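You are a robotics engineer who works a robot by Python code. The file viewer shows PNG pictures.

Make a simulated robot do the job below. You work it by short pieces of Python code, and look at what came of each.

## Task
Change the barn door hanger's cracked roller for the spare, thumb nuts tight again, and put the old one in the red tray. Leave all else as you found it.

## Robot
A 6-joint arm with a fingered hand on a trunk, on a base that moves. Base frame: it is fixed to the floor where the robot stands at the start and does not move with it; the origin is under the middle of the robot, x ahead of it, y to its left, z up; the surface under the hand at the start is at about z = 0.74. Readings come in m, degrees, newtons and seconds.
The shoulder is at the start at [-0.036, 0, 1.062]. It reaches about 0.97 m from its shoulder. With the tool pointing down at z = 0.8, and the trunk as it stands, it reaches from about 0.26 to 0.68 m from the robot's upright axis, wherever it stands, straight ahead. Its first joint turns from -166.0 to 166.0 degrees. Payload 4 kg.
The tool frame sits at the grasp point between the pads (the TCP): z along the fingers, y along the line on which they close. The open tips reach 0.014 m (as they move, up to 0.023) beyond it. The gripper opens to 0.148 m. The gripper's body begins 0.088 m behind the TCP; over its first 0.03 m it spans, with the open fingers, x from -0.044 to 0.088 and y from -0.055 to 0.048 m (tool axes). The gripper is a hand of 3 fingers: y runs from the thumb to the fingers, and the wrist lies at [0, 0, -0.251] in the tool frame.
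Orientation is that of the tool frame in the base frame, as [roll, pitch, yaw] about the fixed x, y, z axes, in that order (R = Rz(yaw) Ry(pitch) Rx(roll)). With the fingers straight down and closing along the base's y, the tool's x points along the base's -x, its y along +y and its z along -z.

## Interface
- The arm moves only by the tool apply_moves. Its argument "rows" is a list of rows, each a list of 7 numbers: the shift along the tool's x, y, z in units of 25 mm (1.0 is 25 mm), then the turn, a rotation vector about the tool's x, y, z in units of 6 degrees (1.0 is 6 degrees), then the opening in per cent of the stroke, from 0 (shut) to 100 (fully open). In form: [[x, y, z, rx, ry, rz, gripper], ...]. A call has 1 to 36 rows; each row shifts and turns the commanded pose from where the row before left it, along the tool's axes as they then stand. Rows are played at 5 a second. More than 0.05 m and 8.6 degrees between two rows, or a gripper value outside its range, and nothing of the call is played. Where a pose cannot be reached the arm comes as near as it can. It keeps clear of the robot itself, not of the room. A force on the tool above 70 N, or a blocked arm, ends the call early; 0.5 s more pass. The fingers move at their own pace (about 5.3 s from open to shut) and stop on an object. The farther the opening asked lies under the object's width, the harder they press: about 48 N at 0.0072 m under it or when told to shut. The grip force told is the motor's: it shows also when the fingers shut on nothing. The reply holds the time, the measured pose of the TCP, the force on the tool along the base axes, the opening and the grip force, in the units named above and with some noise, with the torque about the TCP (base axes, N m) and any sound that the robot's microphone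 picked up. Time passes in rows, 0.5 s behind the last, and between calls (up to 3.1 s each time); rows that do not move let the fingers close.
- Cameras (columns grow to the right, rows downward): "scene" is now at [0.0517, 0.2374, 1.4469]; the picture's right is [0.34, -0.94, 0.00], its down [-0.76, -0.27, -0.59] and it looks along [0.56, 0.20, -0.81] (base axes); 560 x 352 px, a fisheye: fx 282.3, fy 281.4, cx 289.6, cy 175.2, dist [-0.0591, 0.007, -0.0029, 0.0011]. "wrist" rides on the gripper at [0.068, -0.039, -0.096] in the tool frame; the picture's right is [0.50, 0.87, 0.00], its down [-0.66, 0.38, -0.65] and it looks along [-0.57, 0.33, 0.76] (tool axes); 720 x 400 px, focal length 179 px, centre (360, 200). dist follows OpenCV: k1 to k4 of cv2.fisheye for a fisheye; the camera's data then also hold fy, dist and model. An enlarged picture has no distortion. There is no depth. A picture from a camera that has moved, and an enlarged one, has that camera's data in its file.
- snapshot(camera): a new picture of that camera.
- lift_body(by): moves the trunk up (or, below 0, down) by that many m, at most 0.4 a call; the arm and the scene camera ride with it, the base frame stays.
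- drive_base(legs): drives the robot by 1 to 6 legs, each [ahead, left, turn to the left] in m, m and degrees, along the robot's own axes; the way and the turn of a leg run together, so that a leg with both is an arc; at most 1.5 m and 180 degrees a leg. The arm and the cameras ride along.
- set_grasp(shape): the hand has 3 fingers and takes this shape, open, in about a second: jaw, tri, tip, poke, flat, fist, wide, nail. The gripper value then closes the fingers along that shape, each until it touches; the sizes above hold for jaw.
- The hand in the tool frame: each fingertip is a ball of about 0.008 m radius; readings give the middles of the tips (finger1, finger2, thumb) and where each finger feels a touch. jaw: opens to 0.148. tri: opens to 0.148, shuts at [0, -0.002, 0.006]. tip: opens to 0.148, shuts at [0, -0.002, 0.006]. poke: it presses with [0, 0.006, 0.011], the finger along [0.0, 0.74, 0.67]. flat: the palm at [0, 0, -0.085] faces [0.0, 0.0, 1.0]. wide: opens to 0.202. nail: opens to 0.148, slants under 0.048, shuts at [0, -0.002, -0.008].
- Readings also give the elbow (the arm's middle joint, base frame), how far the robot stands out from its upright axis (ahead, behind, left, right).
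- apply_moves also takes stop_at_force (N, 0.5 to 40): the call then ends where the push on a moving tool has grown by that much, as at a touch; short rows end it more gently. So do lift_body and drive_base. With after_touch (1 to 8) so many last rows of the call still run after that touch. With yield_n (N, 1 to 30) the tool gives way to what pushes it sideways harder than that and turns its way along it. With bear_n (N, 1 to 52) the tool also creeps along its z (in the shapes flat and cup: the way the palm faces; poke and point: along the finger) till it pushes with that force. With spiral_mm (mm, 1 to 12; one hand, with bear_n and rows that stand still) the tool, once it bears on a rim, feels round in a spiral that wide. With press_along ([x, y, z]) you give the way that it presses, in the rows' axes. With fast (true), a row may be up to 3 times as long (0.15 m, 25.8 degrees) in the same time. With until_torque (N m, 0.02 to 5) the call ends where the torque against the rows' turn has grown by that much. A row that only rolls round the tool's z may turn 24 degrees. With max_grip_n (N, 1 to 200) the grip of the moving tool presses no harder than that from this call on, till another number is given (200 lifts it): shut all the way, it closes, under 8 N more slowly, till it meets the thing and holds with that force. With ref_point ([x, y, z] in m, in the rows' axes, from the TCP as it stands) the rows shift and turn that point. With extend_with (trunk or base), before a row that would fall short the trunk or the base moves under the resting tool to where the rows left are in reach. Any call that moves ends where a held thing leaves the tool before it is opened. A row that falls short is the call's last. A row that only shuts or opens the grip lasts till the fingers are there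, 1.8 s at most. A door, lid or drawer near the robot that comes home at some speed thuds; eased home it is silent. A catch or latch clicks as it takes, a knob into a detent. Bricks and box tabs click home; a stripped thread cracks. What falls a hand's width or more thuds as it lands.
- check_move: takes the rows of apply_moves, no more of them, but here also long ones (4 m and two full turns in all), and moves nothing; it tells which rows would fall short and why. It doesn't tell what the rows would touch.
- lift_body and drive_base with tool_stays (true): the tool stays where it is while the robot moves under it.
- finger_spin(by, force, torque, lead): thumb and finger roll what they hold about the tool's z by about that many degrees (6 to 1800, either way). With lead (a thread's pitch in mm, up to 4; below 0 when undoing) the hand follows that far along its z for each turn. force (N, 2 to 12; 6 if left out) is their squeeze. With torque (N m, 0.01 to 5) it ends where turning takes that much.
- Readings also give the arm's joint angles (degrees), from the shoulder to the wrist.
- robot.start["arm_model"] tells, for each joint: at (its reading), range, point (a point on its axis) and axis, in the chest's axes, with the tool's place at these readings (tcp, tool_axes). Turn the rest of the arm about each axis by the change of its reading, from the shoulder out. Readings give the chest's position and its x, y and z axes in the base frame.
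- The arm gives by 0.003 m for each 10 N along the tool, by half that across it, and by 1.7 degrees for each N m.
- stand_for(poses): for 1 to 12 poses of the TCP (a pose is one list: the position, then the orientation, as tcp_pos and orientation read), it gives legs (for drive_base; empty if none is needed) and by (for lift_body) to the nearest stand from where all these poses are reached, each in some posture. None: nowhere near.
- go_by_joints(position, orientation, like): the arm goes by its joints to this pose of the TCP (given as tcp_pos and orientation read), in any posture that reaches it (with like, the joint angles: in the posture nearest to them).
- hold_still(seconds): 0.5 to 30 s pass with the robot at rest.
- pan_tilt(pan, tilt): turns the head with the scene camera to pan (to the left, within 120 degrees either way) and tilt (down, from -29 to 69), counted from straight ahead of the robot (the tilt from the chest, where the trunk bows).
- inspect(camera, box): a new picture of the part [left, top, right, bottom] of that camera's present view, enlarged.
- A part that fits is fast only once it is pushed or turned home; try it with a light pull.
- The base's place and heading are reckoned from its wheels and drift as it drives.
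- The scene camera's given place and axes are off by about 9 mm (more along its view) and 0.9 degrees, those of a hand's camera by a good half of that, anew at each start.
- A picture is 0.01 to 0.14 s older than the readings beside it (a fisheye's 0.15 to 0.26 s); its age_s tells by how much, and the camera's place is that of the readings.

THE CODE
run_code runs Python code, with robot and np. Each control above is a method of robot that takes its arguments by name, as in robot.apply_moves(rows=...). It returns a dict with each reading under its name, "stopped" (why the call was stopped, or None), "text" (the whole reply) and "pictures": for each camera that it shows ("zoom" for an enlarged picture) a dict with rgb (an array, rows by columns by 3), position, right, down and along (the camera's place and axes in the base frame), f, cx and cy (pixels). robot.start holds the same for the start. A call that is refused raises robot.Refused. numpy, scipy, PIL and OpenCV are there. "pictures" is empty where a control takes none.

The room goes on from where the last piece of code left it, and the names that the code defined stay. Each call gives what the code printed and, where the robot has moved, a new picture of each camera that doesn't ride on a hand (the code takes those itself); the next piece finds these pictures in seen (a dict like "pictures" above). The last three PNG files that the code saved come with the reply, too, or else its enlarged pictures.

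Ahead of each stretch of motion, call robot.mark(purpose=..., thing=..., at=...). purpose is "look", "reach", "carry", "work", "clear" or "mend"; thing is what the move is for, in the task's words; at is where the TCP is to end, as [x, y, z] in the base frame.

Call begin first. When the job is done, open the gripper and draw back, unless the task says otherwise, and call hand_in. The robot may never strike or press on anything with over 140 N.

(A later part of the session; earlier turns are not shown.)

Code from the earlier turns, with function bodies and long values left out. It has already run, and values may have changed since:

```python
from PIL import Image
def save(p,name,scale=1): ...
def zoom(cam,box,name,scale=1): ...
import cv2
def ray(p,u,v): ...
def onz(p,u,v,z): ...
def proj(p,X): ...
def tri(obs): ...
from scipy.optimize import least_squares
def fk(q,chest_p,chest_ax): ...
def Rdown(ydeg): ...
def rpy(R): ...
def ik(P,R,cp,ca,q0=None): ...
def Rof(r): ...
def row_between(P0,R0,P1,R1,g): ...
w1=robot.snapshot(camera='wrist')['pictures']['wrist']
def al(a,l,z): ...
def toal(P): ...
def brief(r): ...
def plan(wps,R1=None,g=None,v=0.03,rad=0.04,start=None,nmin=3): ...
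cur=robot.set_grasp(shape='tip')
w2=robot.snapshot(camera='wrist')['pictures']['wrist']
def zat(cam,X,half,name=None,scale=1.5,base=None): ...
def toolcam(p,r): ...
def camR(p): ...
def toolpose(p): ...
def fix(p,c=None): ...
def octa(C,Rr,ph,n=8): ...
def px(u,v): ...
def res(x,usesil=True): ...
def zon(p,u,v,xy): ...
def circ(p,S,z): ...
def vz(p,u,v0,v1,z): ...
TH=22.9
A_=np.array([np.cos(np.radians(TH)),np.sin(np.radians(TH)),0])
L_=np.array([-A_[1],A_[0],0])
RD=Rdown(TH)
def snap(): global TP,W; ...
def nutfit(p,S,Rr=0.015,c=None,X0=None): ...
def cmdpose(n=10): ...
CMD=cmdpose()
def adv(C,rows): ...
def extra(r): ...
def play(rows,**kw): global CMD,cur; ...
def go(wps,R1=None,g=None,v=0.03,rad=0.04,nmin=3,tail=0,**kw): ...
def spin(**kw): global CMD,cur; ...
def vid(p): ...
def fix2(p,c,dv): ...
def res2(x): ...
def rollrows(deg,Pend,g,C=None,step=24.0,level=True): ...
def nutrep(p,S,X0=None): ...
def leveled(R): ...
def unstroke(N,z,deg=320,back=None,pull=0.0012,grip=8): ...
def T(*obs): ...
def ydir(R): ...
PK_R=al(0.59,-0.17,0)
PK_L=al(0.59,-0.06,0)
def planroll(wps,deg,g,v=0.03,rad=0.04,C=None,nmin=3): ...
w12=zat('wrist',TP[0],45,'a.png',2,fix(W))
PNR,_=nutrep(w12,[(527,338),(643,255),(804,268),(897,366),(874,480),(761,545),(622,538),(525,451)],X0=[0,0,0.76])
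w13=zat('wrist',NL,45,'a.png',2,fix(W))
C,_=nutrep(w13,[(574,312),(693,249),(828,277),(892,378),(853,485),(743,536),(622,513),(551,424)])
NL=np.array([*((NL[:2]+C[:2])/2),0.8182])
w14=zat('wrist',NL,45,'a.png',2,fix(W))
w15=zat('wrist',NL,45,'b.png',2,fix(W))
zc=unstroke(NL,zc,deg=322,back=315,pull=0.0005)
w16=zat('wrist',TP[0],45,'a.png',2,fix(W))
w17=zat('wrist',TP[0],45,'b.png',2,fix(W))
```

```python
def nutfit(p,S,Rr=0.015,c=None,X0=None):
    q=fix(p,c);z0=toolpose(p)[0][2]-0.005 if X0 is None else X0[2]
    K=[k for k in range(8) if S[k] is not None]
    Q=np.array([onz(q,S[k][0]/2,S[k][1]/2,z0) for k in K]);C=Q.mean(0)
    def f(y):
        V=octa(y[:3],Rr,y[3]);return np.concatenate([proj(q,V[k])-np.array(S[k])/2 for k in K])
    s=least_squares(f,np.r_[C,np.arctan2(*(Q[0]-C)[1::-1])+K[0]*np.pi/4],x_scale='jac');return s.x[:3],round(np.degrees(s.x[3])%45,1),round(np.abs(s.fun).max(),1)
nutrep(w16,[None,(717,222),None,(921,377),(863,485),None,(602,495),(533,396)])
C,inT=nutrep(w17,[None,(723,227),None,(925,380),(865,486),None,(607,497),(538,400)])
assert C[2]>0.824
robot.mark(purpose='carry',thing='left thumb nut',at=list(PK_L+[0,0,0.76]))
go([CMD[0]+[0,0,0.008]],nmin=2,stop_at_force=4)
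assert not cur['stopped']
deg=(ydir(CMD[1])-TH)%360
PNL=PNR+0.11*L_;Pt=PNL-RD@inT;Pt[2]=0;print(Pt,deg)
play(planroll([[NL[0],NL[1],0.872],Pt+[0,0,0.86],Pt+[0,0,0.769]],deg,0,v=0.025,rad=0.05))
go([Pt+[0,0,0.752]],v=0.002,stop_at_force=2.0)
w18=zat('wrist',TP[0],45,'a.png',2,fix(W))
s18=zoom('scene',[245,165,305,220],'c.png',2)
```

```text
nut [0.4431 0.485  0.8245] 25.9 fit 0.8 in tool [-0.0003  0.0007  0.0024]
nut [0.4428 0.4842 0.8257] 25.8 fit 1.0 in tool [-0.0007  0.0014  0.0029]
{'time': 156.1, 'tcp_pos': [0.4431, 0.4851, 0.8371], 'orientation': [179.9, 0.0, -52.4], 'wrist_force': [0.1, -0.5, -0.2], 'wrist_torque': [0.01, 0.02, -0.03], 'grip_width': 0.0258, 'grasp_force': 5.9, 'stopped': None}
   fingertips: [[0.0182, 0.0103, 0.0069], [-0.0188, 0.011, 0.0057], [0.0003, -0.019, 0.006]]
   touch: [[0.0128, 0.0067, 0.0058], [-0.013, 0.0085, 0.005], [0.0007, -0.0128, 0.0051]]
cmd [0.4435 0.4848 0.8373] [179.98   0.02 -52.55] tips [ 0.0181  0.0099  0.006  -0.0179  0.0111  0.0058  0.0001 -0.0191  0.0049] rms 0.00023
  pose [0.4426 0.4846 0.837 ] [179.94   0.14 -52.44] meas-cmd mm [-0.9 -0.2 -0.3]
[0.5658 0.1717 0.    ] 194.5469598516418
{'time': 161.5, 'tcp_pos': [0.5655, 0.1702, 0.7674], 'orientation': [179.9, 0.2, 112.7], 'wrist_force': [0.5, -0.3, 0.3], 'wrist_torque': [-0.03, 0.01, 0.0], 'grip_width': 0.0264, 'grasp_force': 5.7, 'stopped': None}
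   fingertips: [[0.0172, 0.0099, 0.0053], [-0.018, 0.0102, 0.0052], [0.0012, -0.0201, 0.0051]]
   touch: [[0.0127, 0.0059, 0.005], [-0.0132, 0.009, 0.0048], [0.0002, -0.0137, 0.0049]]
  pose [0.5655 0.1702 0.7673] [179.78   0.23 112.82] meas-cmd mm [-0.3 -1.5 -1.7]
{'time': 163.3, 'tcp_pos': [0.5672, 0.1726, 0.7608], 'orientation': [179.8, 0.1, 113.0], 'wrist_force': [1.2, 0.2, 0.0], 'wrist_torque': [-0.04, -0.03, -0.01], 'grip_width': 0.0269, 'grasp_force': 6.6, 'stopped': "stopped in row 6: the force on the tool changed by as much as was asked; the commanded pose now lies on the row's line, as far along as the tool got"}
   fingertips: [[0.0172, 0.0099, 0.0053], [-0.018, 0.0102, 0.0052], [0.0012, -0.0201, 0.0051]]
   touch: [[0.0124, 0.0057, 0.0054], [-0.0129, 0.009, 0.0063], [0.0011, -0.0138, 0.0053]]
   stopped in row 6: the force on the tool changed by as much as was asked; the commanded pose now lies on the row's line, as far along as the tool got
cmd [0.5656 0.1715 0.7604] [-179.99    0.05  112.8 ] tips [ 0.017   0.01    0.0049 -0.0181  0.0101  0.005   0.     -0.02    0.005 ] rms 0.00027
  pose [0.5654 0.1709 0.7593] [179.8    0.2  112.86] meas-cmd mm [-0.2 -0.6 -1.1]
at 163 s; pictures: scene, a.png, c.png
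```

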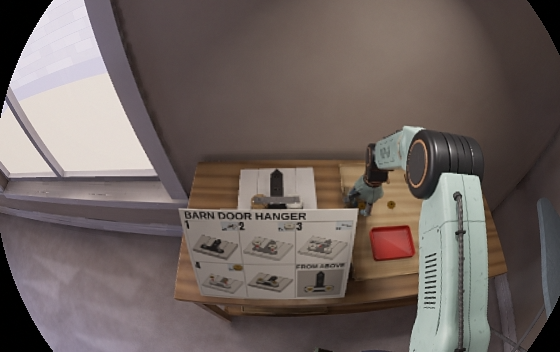

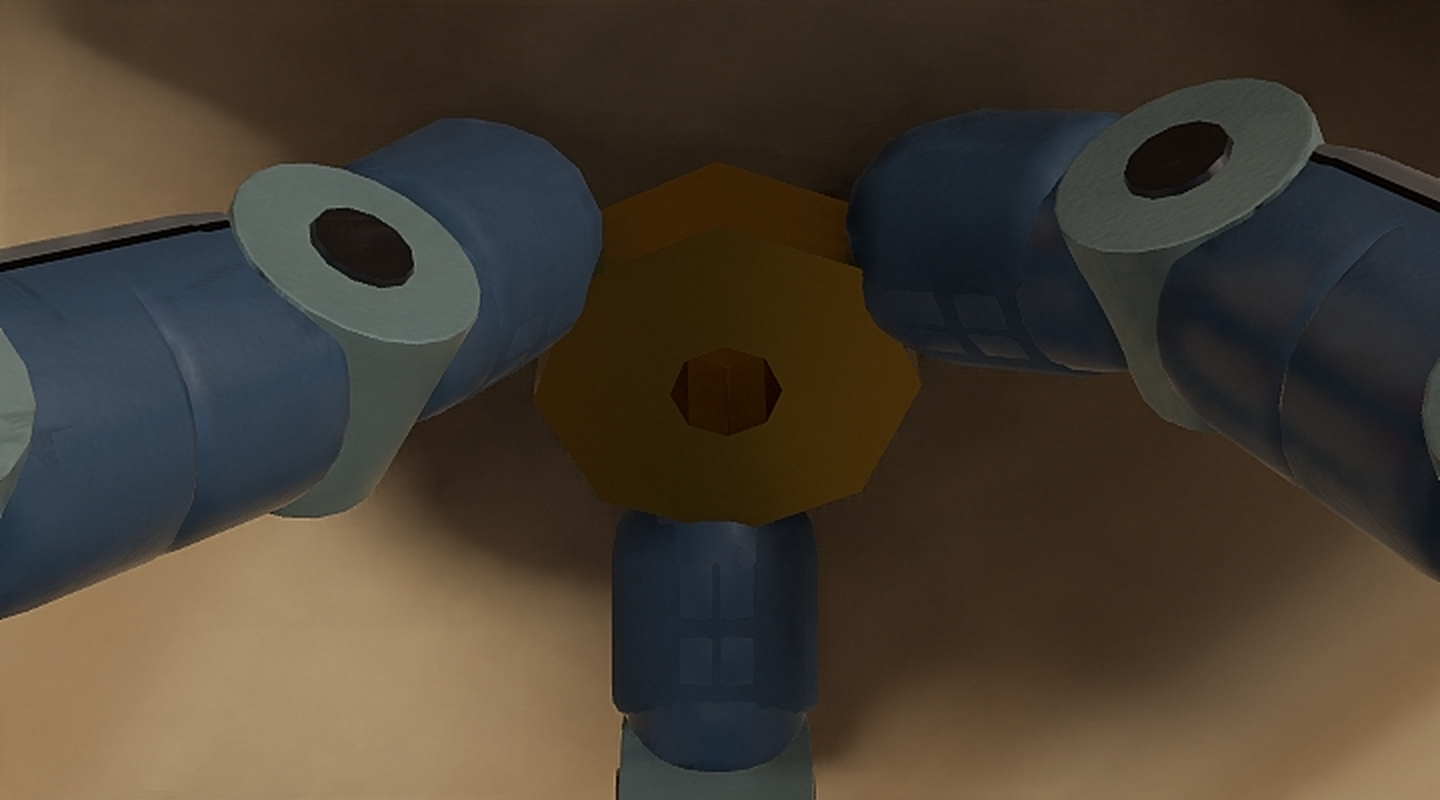

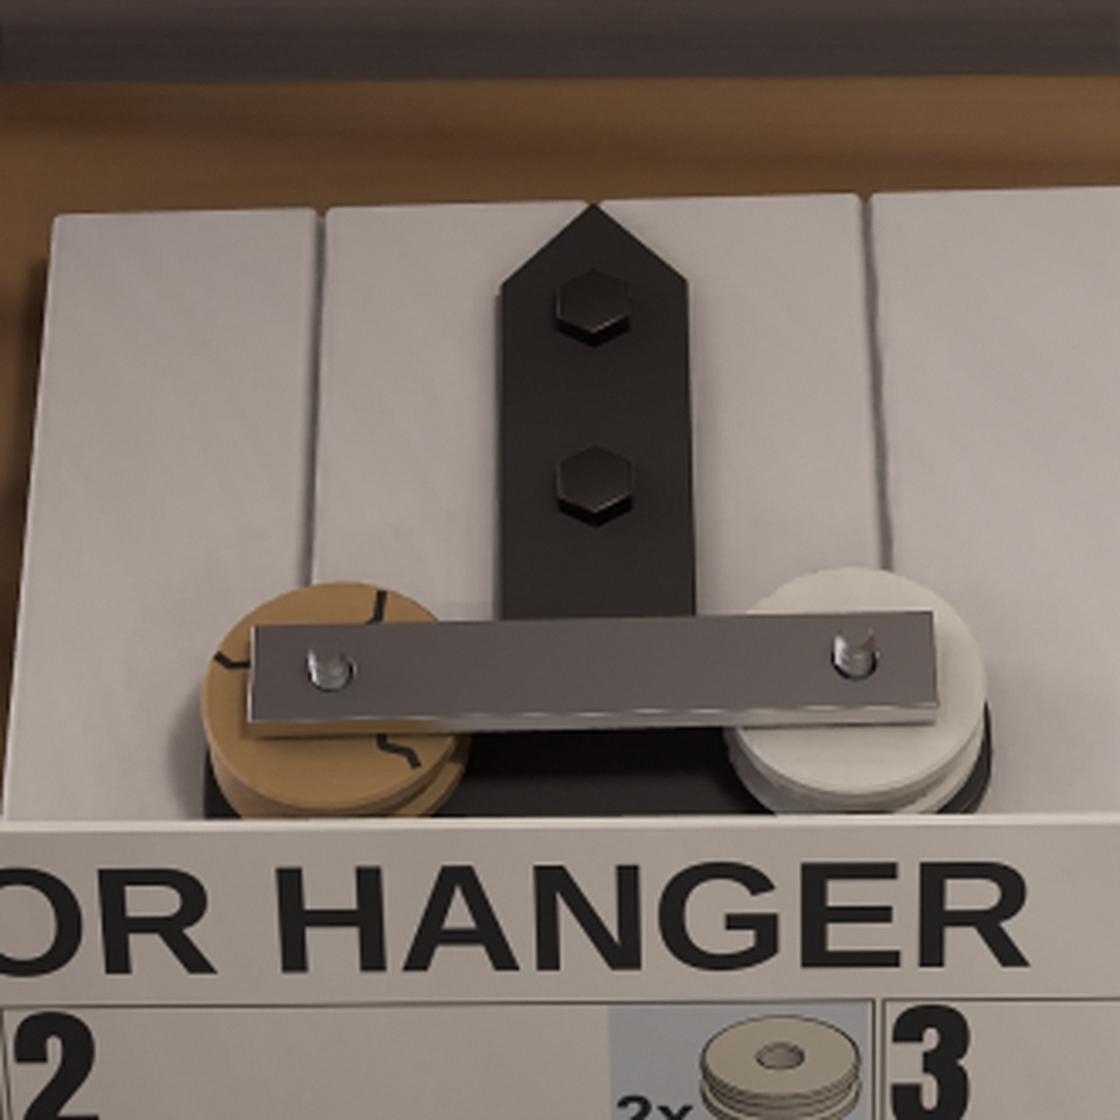

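```python
robot.mark(purpose='clear',thing='left thumb nut',at=list(CMD[0]))
play([[0,0,0,0,0,0,32]])
w19=zat('wrist',TP[0],45,'b.png',2,fix(W))
NL=np.array([0.4433,0.4847,0.8177]);NR=np.array([0.4863,0.3835,0.818])
SM=(NL+NR)/2
SG=SM+0.0055*A_;SG[2]=0
robot.mark(purpose='reach',thing='strap of the hanger',at=list(SG+[0,0,0.807]))
go([Pt+[0,0,0.86],SG+[0,0,0.875],SG+[0,0,0.838]],RD,g=36,v=0.028,rad=0.05)
w20f=W;save(W,'a.png',2)
def outline(p,X,r_,n=60):
    o_=p['position'];d=X-o_;D=np.linalg.norm(d);d/=D;e1=np.cross(d,[0,0,1.]);e1/=np.linalg.norm(e1);e2=np.cross(d,e1);t=r_/np.sqrt(D*D-r_*r_)
    return np.array([proj(p,o_+d+t*(np.cos(a)*e1+np.sin(a)*e2)) for a in np.linspace(0,2*np.pi,n)])
tiles=[]
for p,tips in ((w1,[[0.071,0.041,0.006],[-0.071,0.041,0.006],[0,-0.082,0.006]]),(w2,[[0.0453,0.0262,0.0057],[-0.0453,0.0262,0.0057],[0,-0.0523,0.0057]])):
    P,R=toolpose(p);q=fix(p);rowt=[]
    for t in tips:
        X=P+R@np.array(t);u,v=proj(q,X);u0,v0=int(u)-30,int(v)-30
        im=cv2.resize(np.ascontiguousarray(p['rgb'][v0:v0+60,u0:u0+60]).astype(np.uint8),(480,480),interpolation=cv2.INTER_CUBIC)
        for a,b in outline(q,X,0.009): cv2.circle(im,(int((a-u0)*8),int((b-v0)*8)),1,(255,255,0),-1)
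        rowt.append(im)
    tiles.append(np.hstack(rowt))
Image.fromarray(np.vstack(tiles)).save('c.png')
```

```text
{'time': 164.4, 'tcp_pos': [0.5673, 0.1726, 0.7607], 'orientation': [179.8, 0.1, 113.0], 'wrist_force': [-0.6, 0.0, 0.1], 'wrist_torque': [0.01, 0.02, -0.01], 'grip_width': 0.0484, 'grasp_force': 0.2, 'stopped': None}
   mean force: [-0.1, -0.08, 0.71]
   fingertips: [[0.0262, 0.0161, 0.0065], [-0.0267, 0.0166, 0.0046], [-0.0003, -0.0319, 0.0066]]
  pose [0.5655 0.1709 0.7591] [179.8    0.2  112.86] meas-cmd mm [-0.1 -0.6 -1.3]
{'time': 167.6, 'tcp_pos': [0.4712, 0.4386, 0.8383], 'orientation': [179.8, 0.1, 113.0], 'wrist_force': [0.7, 0.7, -0.2], 'wrist_torque': [-0.04, 0.02, 0.0], 'grip_width': 0.0544, 'grasp_force': 0.1, 'stopped': None}
   fingertips: [[0.0295, 0.0167, 0.0061], [-0.0295, 0.0171, 0.0055], [0.0007, -0.0347, 0.0067]]
  pose [0.4687 0.4388 0.8378] [179.8    0.09 112.83] meas-cmd mm [-1.2  2.6 -0.2]
at 168 s; pictures: scene, b.png, a.png, c.png
```

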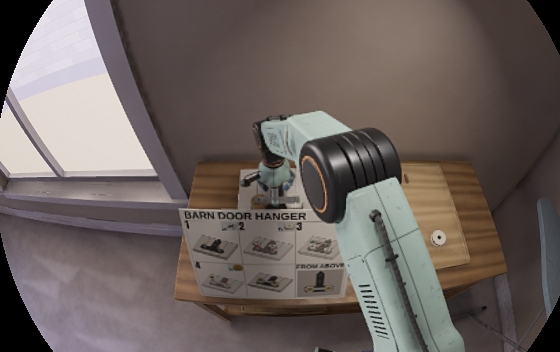

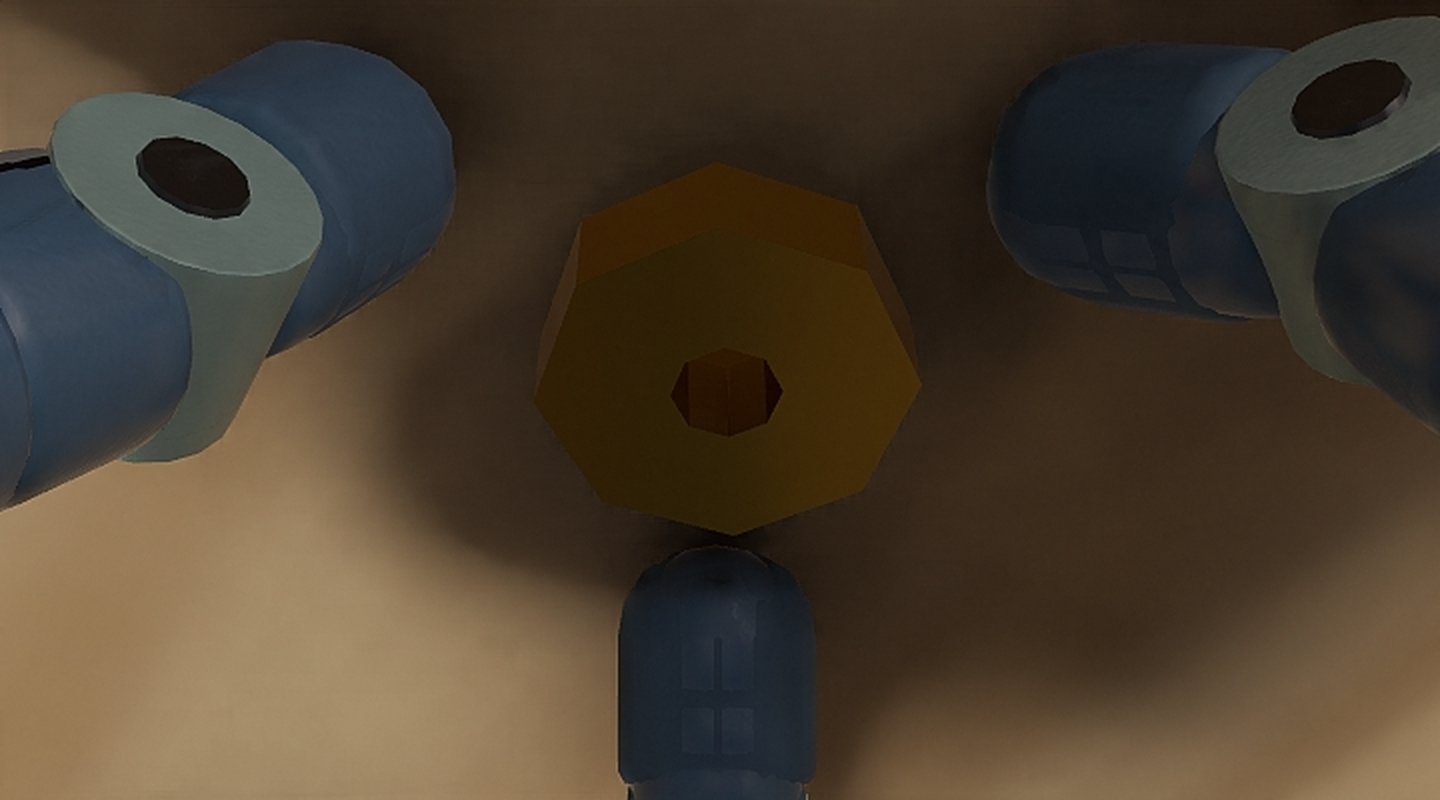

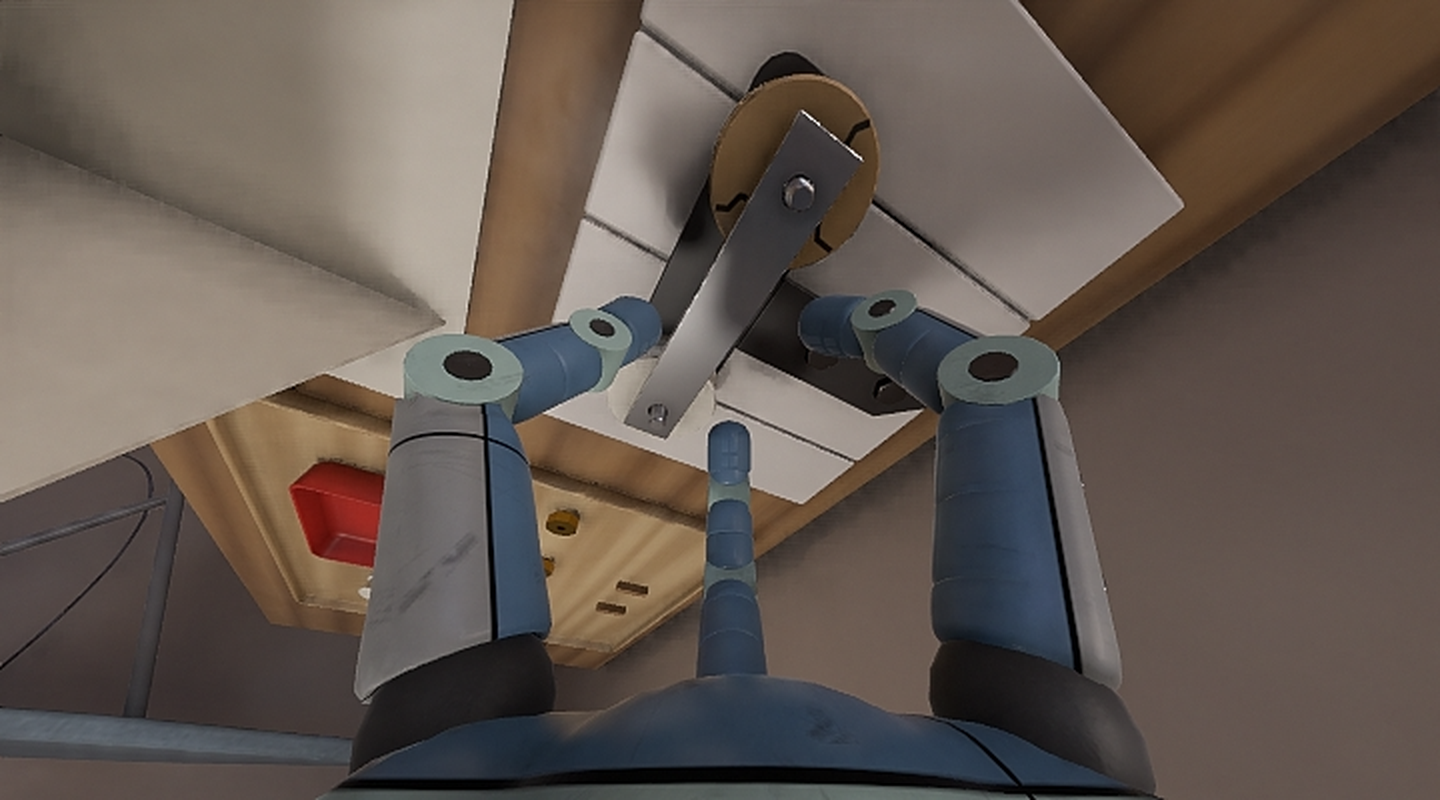

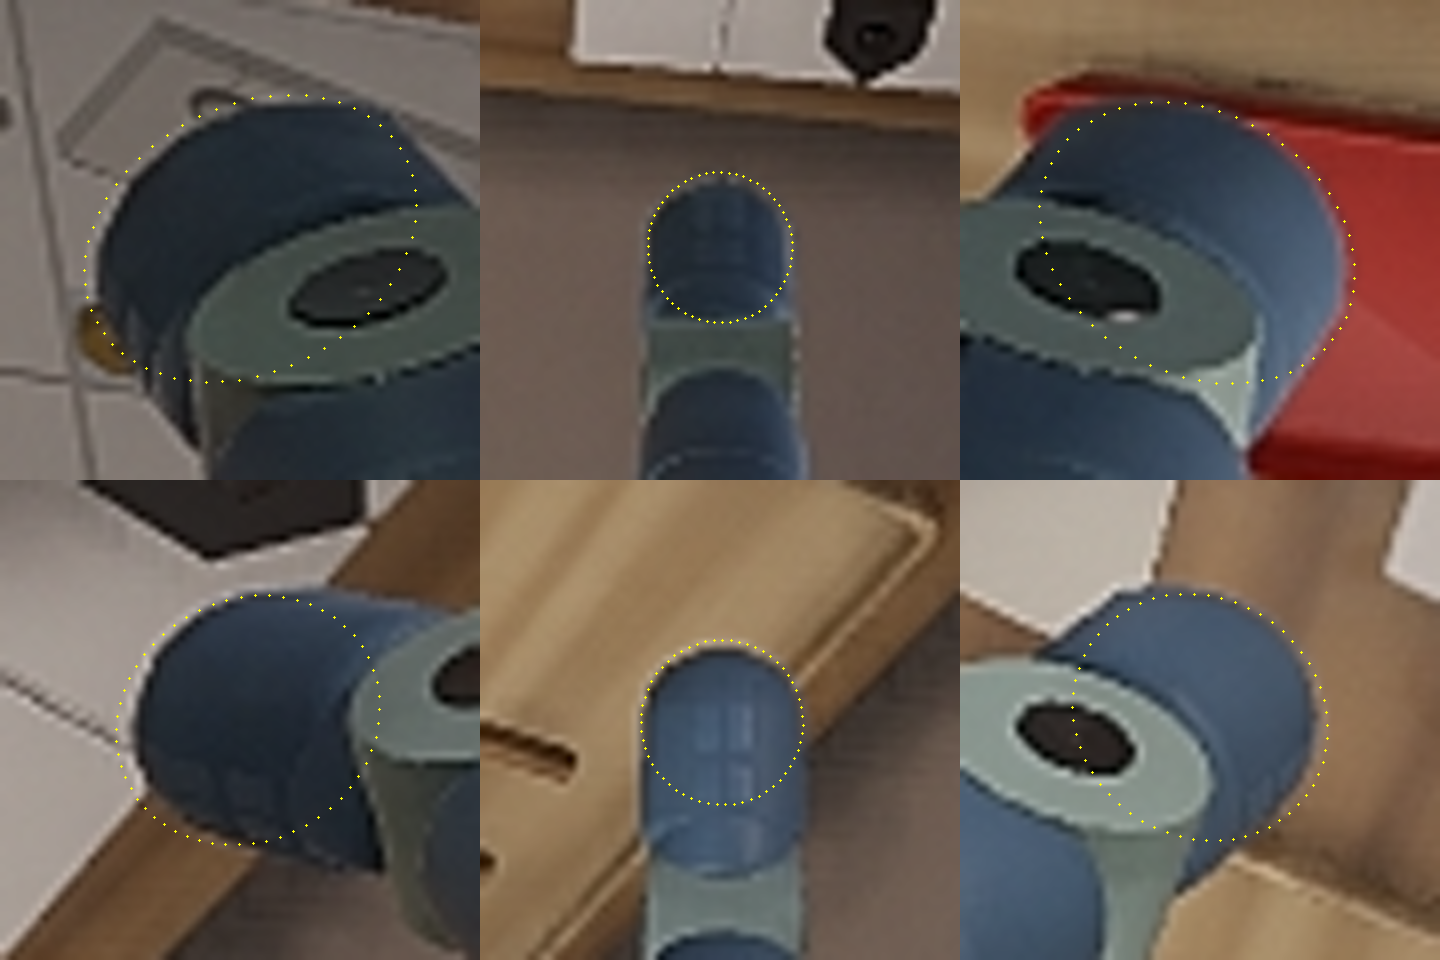

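```python
PNL,_=nutrep(w19,[(576,283),(719,228),(868,271),(922,384),(862,491),(733,536),(602,501),(533,400)])
w20L=zoom('wrist',[340,50,460,117],'a.png',2)
w20R=zoom('wrist',[270,172,390,239],'b.png',2)
w20N=zoom('wrist',[222,235,342,302],'c.png',2)
```

```text
nut [0.5663 0.1709 0.7574] 10.6 fit 1.0 in tool [-0.0003  0.0008  0.0017]
at 168 s; pictures: a.png, b.png, c.png
```

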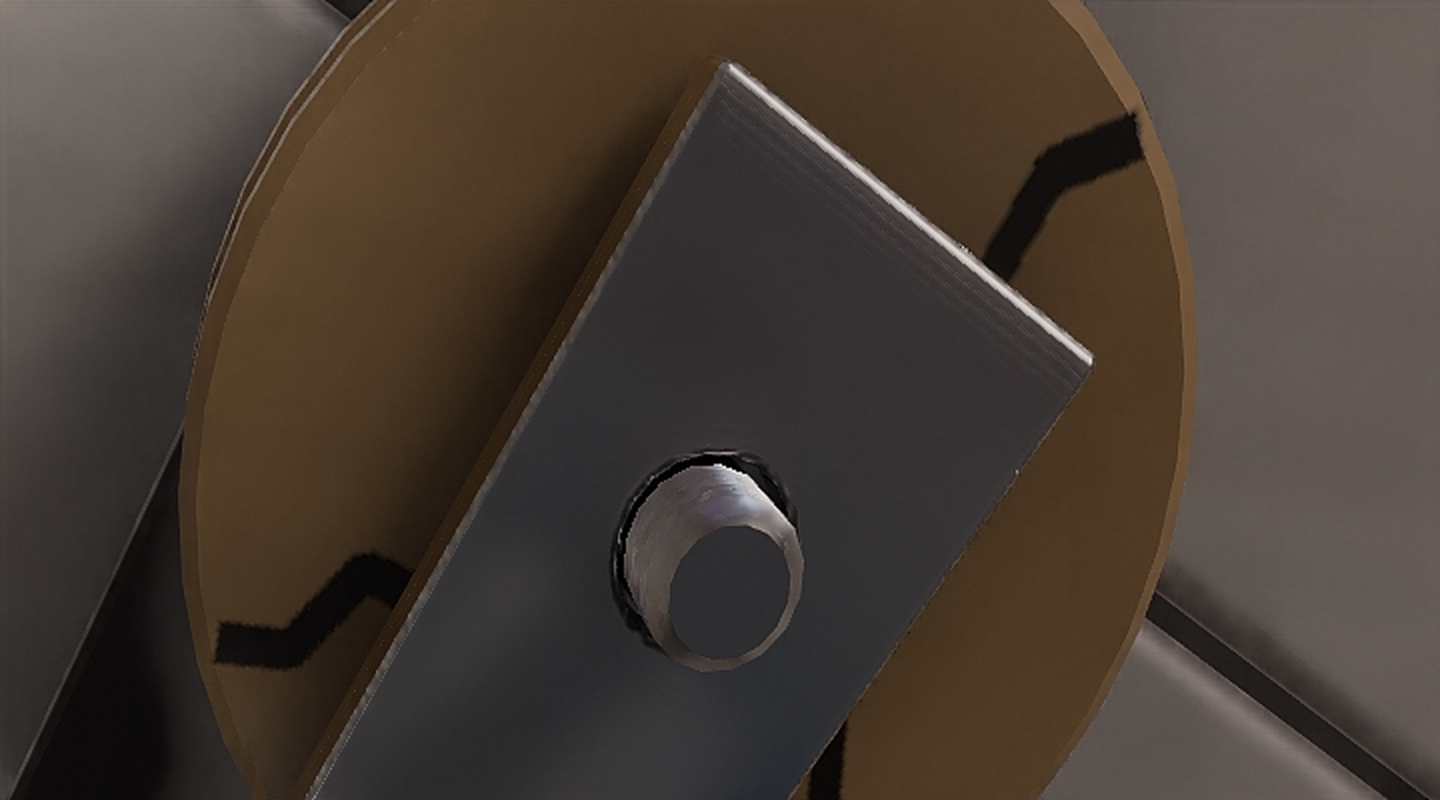

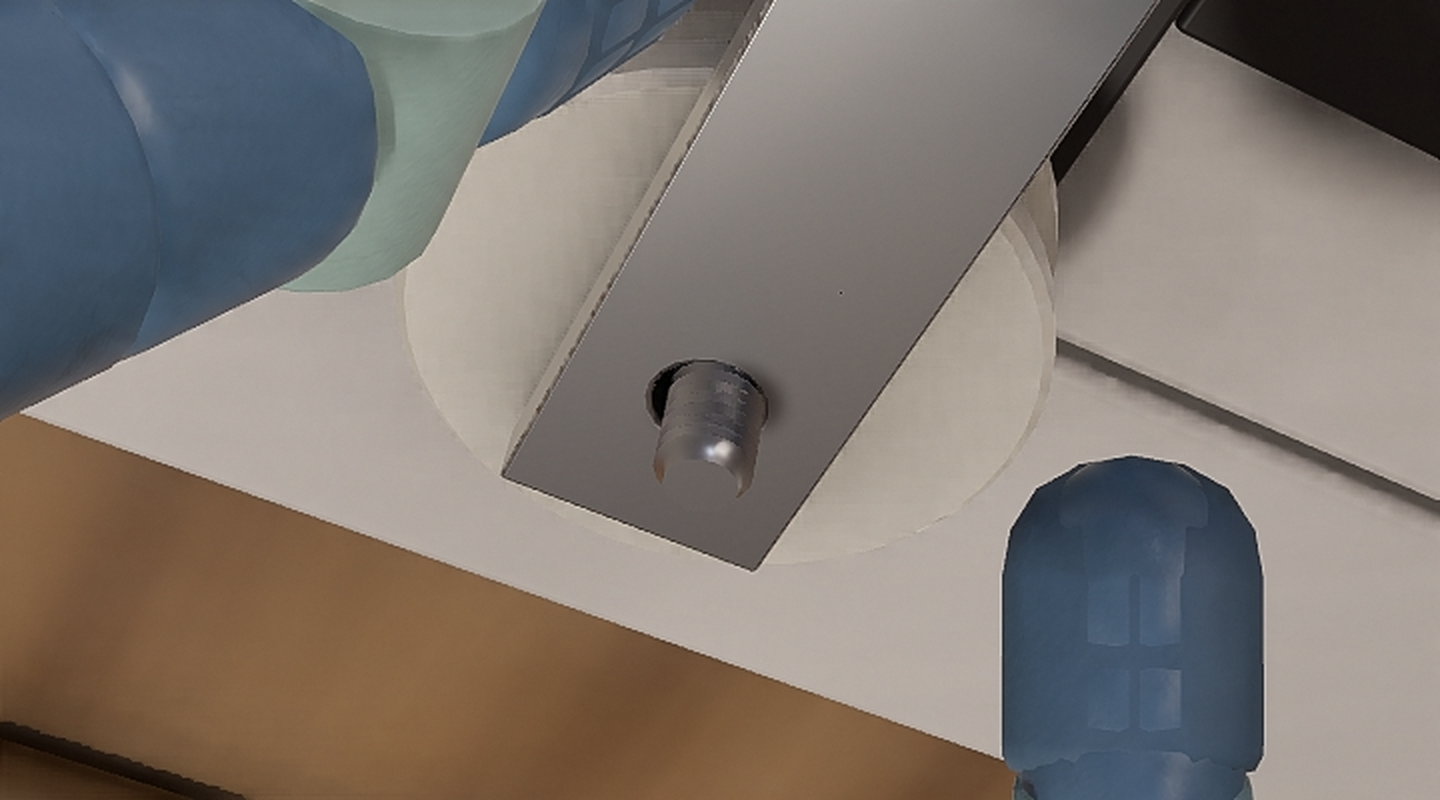

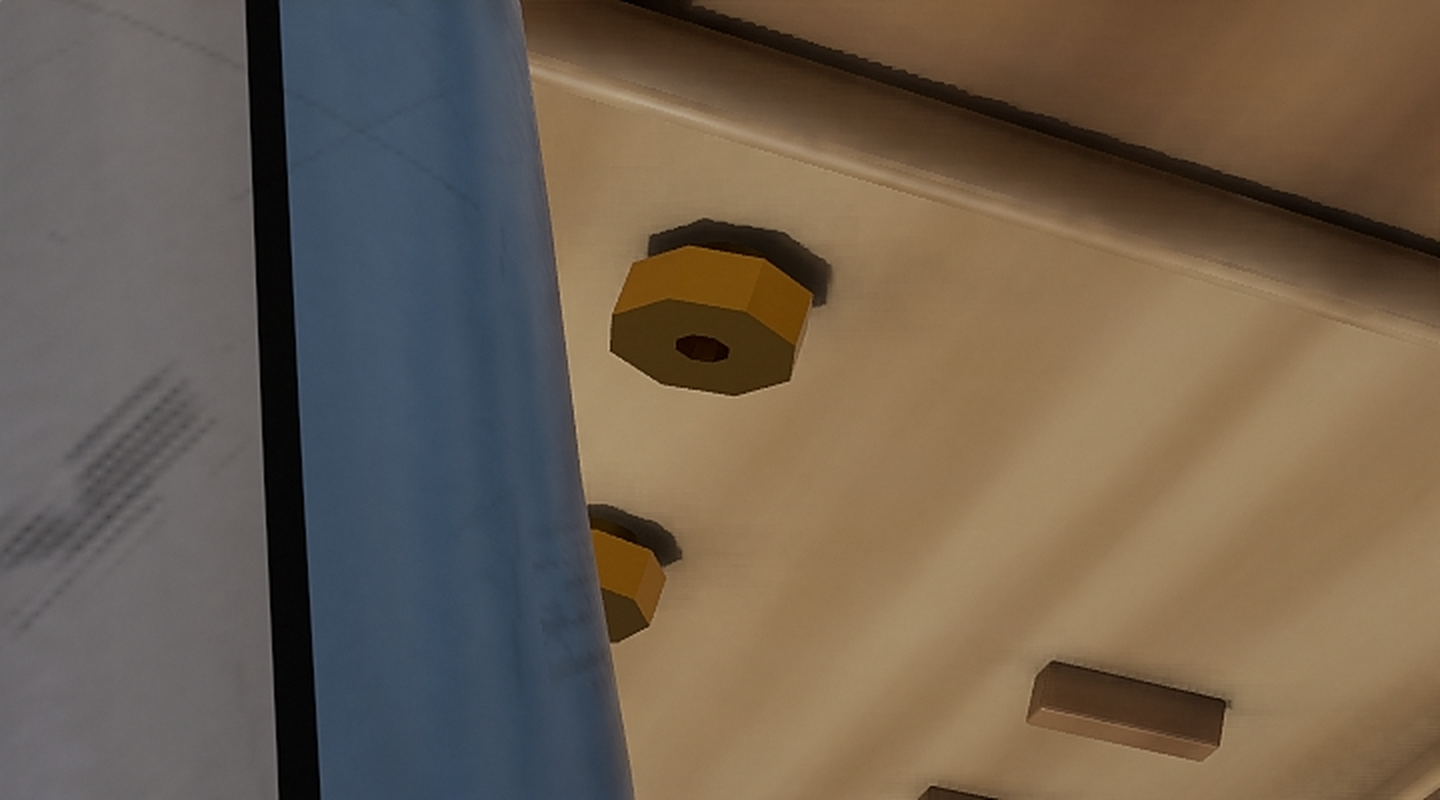

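```python
qL,qR=fix(w20L),fix(w20R)
for z in (0.803,0.8045,0.806):
    cs=[toal(onz(p,u/2,v/2,z)-SM) for p,u,v in((qL,727,58),(qL,1097,358),(qR,755,572),(qR,500,475))]
    print(z,[c[:2] for c in cs],circ(qL,[(611,560),(625,505),(660,465),(705,448),(760,460),(790,500),(625,615),(650,645)],z),circ(qR,[(645,395),(655,373),(680,361),(715,361),(750,378),(768,405),(655,422)],z))
for z in (0.812,0.8132,0.8145):
    a=circ(qL,[(669,600),(682,560),(710,534),(745,526),(778,545),(790,580),(778,620),(750,650),(715,660),(682,640)],z);b=onz(qR,702/2,485/2,z)
    print(a,b,np.linalg.norm(a[0]-b))
print(NL,NR)
```

```text
0.803 [array([-0.0121,  0.0735]), array([0.0117, 0.0733]), array([ 0.0101, -0.0714]), array([-0.0139, -0.071 ])] (array([0.4425, 0.4859, 0.803 ]), np.float64(0.00493), np.float64(5e-05)) (array([0.4844, 0.3832, 0.803 ]), np.float64(0.00504), np.float64(8e-05))
0.8045 [array([-0.0124,  0.0734]), array([0.0111, 0.0732]), array([ 0.0096, -0.0698]), array([-0.0141, -0.0694])] (array([0.4421, 0.4858, 0.8045]), np.float64(0.00487), np.float64(5e-05)) (array([0.4836, 0.3843, 0.8045]), np.float64(0.00499), np.float64(8e-05))
0.806 [array([-0.0126,  0.0734]), array([0.0106, 0.0731]), array([ 0.0091, -0.0682]), array([-0.0143, -0.0679])] (array([0.4417, 0.4858, 0.806 ]), np.float64(0.00482), np.float64(5e-05)) (array([0.4827, 0.3855, 0.806 ]), np.float64(0.00493), np.float64(8e-05))
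(array([0.4425, 0.4858, 0.812 ]), np.float64(0.00299), np.float64(4e-05)) [0.4853 0.3836 0.812 ] 0.11085843291645607
(array([0.4421, 0.4858, 0.8132]), np.float64(0.00296), np.float64(4e-05)) [0.4846 0.3845 0.8132] 0.10976244669162633
(array([0.4418, 0.4857, 0.8145]), np.float64(0.00293), np.float64(4e-05)) [0.4837 0.3856 0.8145] 0.10857512828135937
[0.4433 0.4847 0.8177] [0.4863 0.3835 0.818 ]
at 168 s; pictures: none, as the robot has not moved
```

```python
SG=SM+0.0055*A_;SG[2]=0
go([SG+[0,0,0.807]],RD,g=34,v=0.007)
save(W,'a.png',2)
play([[0,0,0,0,0,0,0]]*3,max_grip_n=15)
w21f=W;save(W,'b.png',2);STRAP_CMD=(CMD[0].copy(),CMD[1].copy())
w21=zat('wrist',TP[0],45,'c.png',2,fix(W))
```

```text
{'time': 168.9, 'tcp_pos': [0.4698, 0.4359, 0.8068], 'orientation': [179.8, 0.1, 113.0], 'wrist_force': [0.4, 0.7, -0.3], 'wrist_torque': [0.01, 0.0, 0.02], 'grip_width': 0.0505, 'grasp_force': 0.0, 'stopped': None}
   fingertips: [[0.0296, 0.0171, 0.0059], [-0.0288, 0.0155, 0.0056], [0.0003, -0.0329, 0.0062]]
  pose [0.4689 0.4355 0.8068] [179.86   0.11 112.91] meas-cmd mm [-1.  -0.7 -0.2]
{'time': 171.0, 'tcp_pos': [0.4712, 0.4357, 0.8068], 'orientation': [179.7, 0.1, 113.0], 'wrist_force': [3.6, 0.0, -0.1], 'wrist_torque': [-0.01, -0.04, 0.03], 'grip_width': 0.0286, 'grasp_force': 14.5, 'stopped': None}
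   mean force: [1.37, 0.73, 0.08]
   fingertips: [[0.0096, 0.0107, 0.0017], [-0.0094, 0.0091, 0.003], [-0.0003, -0.0252, 0.0066]]
   touch: [[0.0093, 0.0038, 0.0022], [-0.0093, 0.0042, 0.0034], [0.0003, -0.0207, 0.0052]]
  pose [0.4714 0.4356 0.8064] [179.74   0.17 112.85] meas-cmd mm [ 1.5 -0.6 -0.6]
at 171 s; pictures: scene, a.png, b.png, c.png
```

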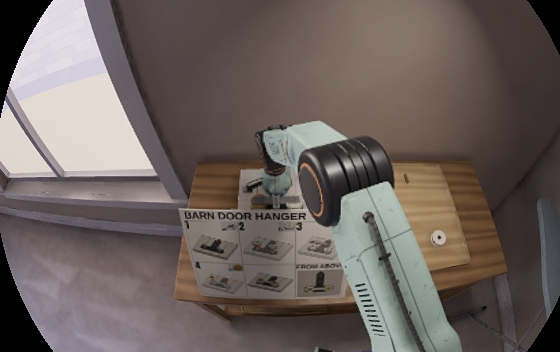

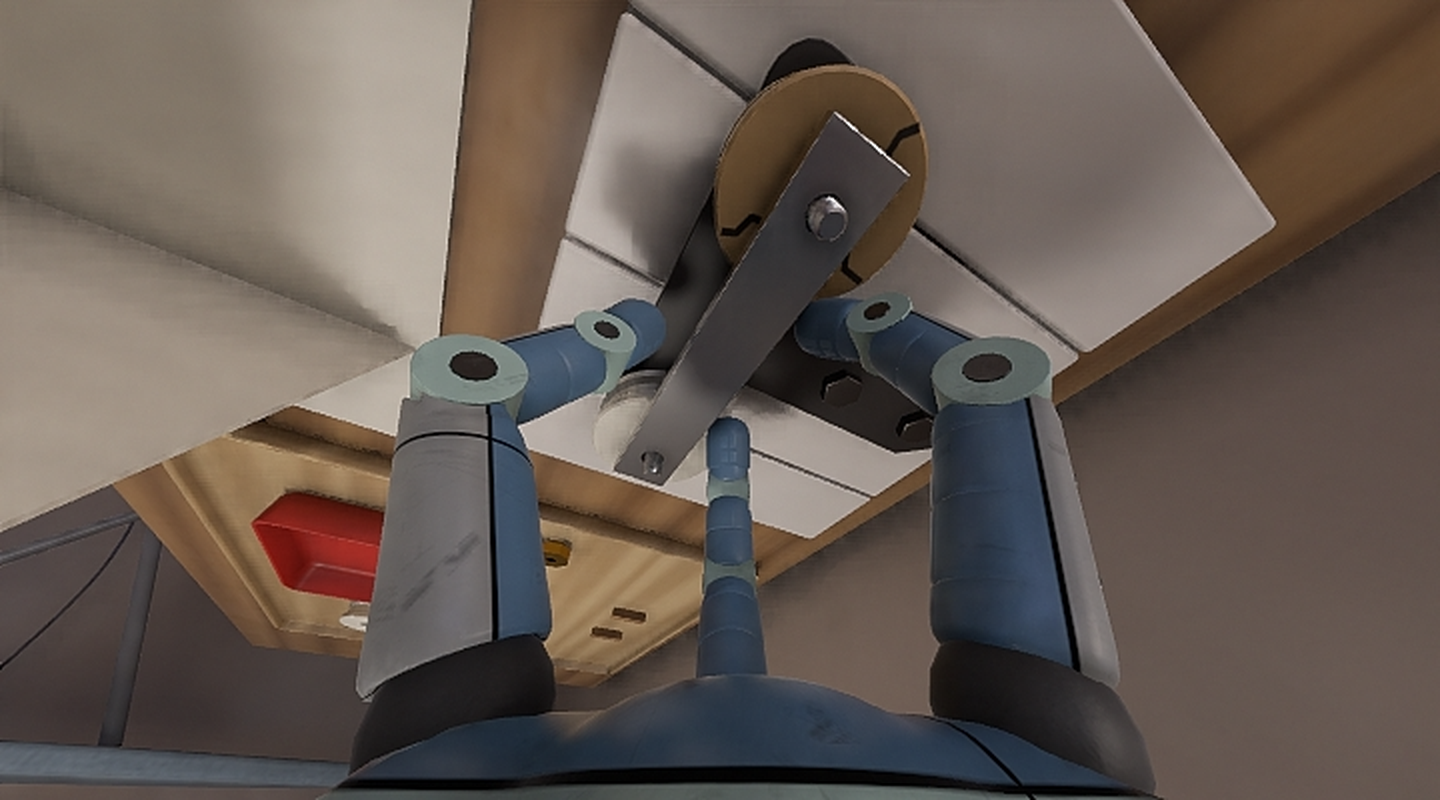

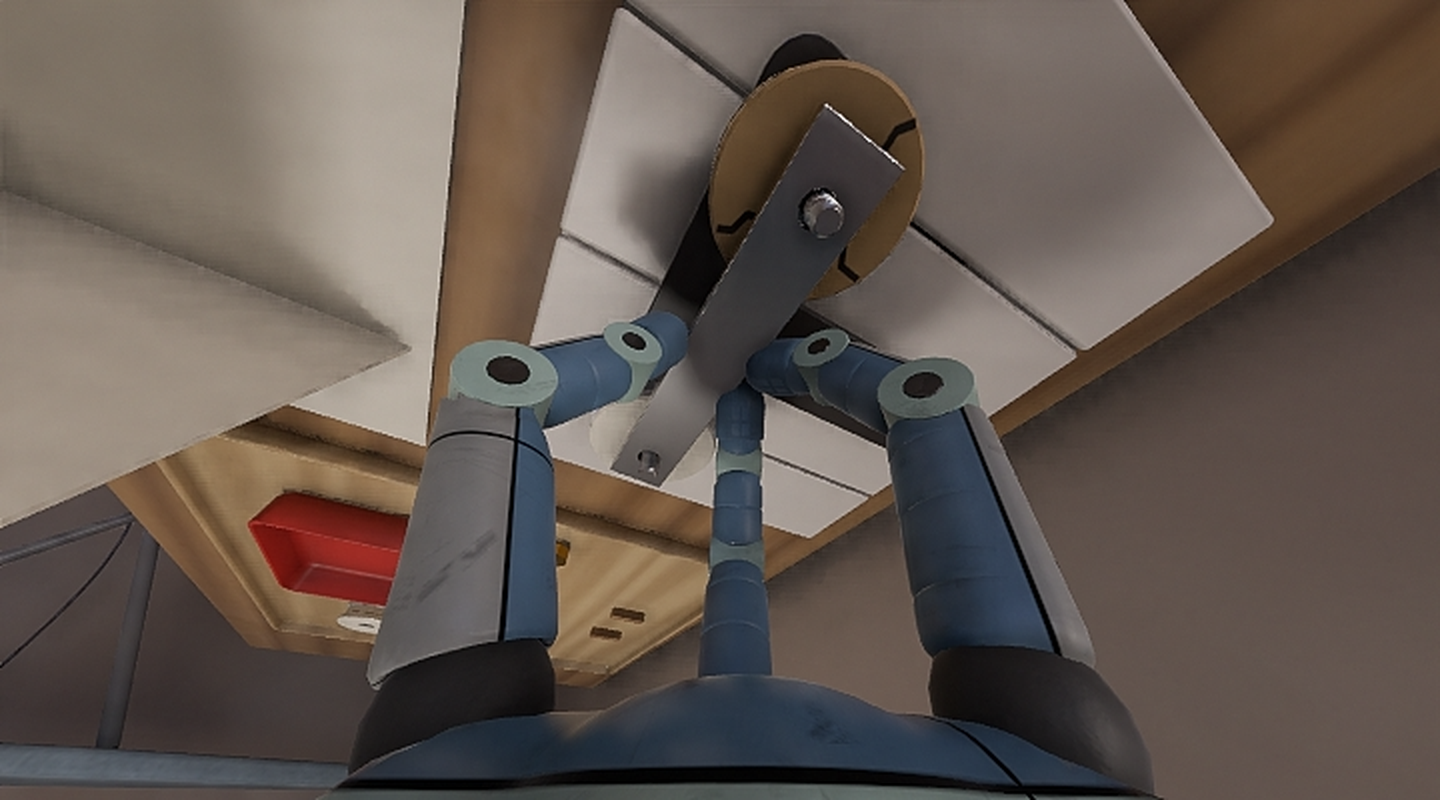

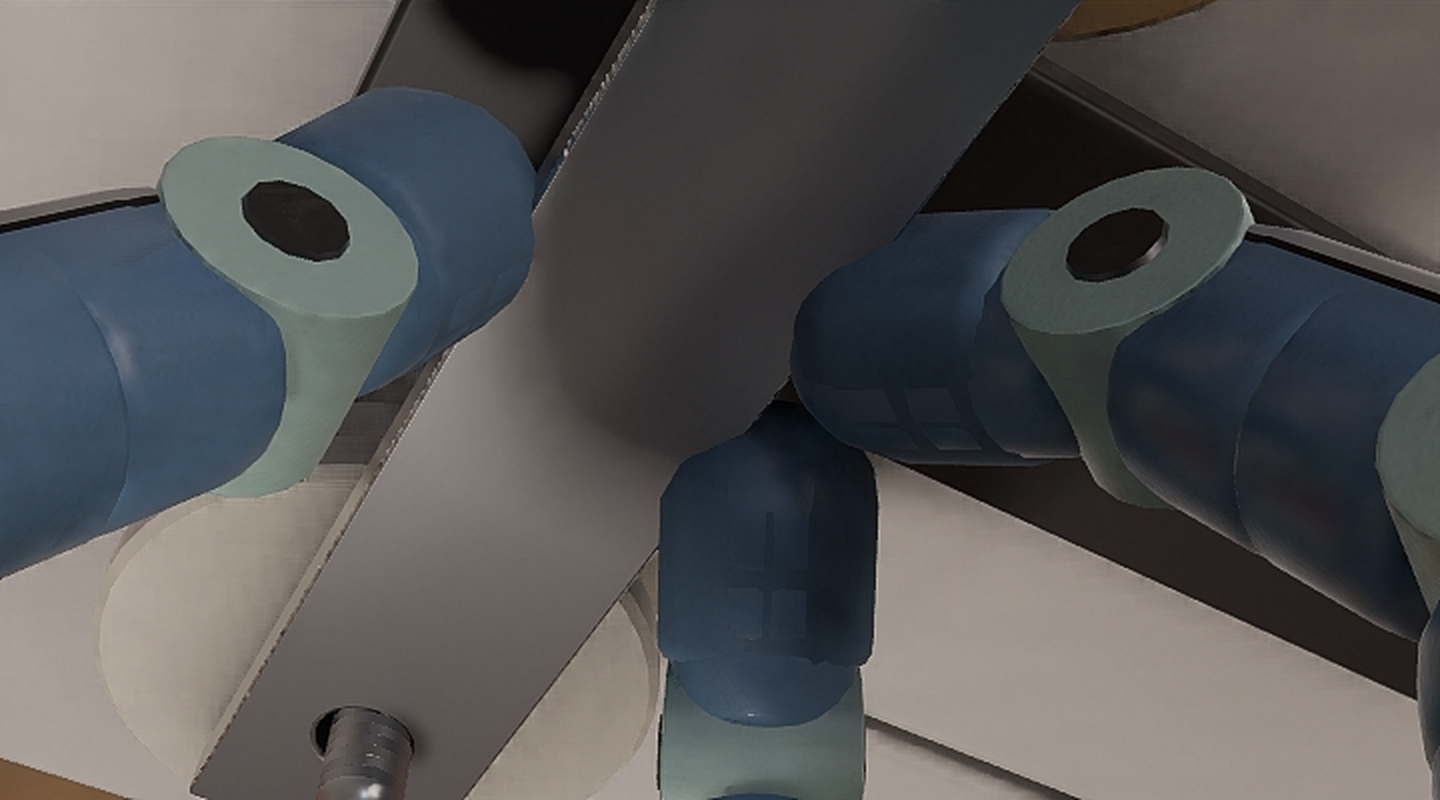

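```python
w21L=zoom('wrist',[345,45,485,123],None);w21R=zoom('wrist',[270,190,390,257],None)
robot.mark(purpose='carry',thing='strap of the hanger',at=list((PNL+PNR)/2+[0,0,0.01]))
go([CMD[0]+0.0015*A_+[0,0,0.006]],nmin=3,tail=2)
w22L=zoom('wrist',[345,45,485,123],'a.png',2);w22R=zoom('wrist',[270,190,390,257],'b.png',2)
w22=zat('wrist',TP[0],45,'c.png',2,fix(W))
```

```text
Traceback (most recent call last):
  File "code40", line 2, in <module>
    w21L=zoom('wrist',[345,45,485,123],None);w21R=zoom('wrist',[270,190,390,257],None)
  File "code2", line 3, in zoom
    r=robot.inspect(camera=cam,box=box); p=r['pictures']['zoom']; save(p,name,scale); return p
                                                                  ~~~~^^^^^^^^^^^^^^
  File "code1", line 7, in save
    im.save(name)
    ~~~~~~~^^^^^^
ValueError: unknown file extension:
at 171 s; pictures: 237_zoom.png
```

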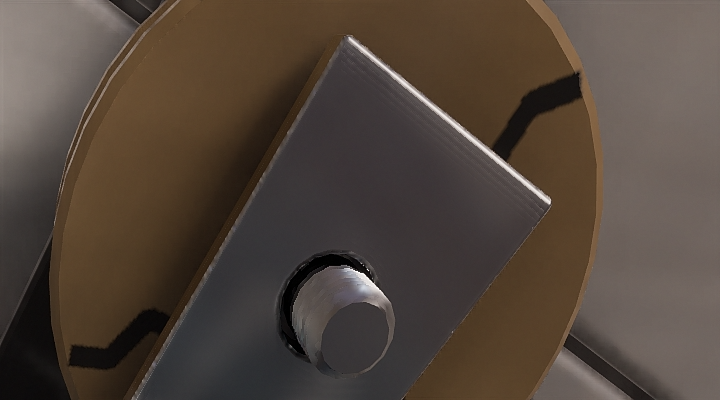

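```python
def zoom(cam,box,name=None,scale=1):
    p=robot.inspect(camera=cam,box=[float(b) for b in box])['pictures']['zoom']
    if name: save(p,name,scale)
    return p
w21L=zoom('wrist',[345,45,485,123]);w21R=zoom('wrist',[270,190,390,257])
robot.mark(purpose='carry',thing='strap of the hanger',at=list((PNL+PNR)/2+[0,0,0.01]))
go([CMD[0]+0.0015*A_+[0,0,0.006]],nmin=3,tail=2)
w22L=zoom('wrist',[345,45,485,123],'a.png',2);w22R=zoom('wrist',[270,190,390,257],'b.png',2)
w22=zat('wrist',TP[0],45,'c.png',2,fix(W))
```

```text
{'time': 172.2, 'tcp_pos': [0.4726, 0.438, 0.8127], 'orientation': [179.8, 0.1, 113.0], 'wrist_force': [2.8, 0.6, -3.1], 'wrist_torque': [0.0, -0.05, 0.0], 'grip_width': 0.0285, 'grasp_force': 15.3, 'stopped': None}
   mean force: [2.48, 0.14, -2.42]
   fingertips: [[0.0102, 0.0085, 0.0035], [-0.009, 0.0086, 0.0027], [0.0, -0.026, 0.0068]]
   touch: [[0.0104, 0.0026, 0.0036], [-0.0089, 0.0032, 0.0027], [0.0001, -0.0206, 0.0056]]
  pose [0.4718 0.4373 0.8112] [179.81   0.13 112.95] meas-cmd mm [ 0.6  0.5 -1.8]
at 172 s; pictures: scene, a.png, b.png, c.png
```

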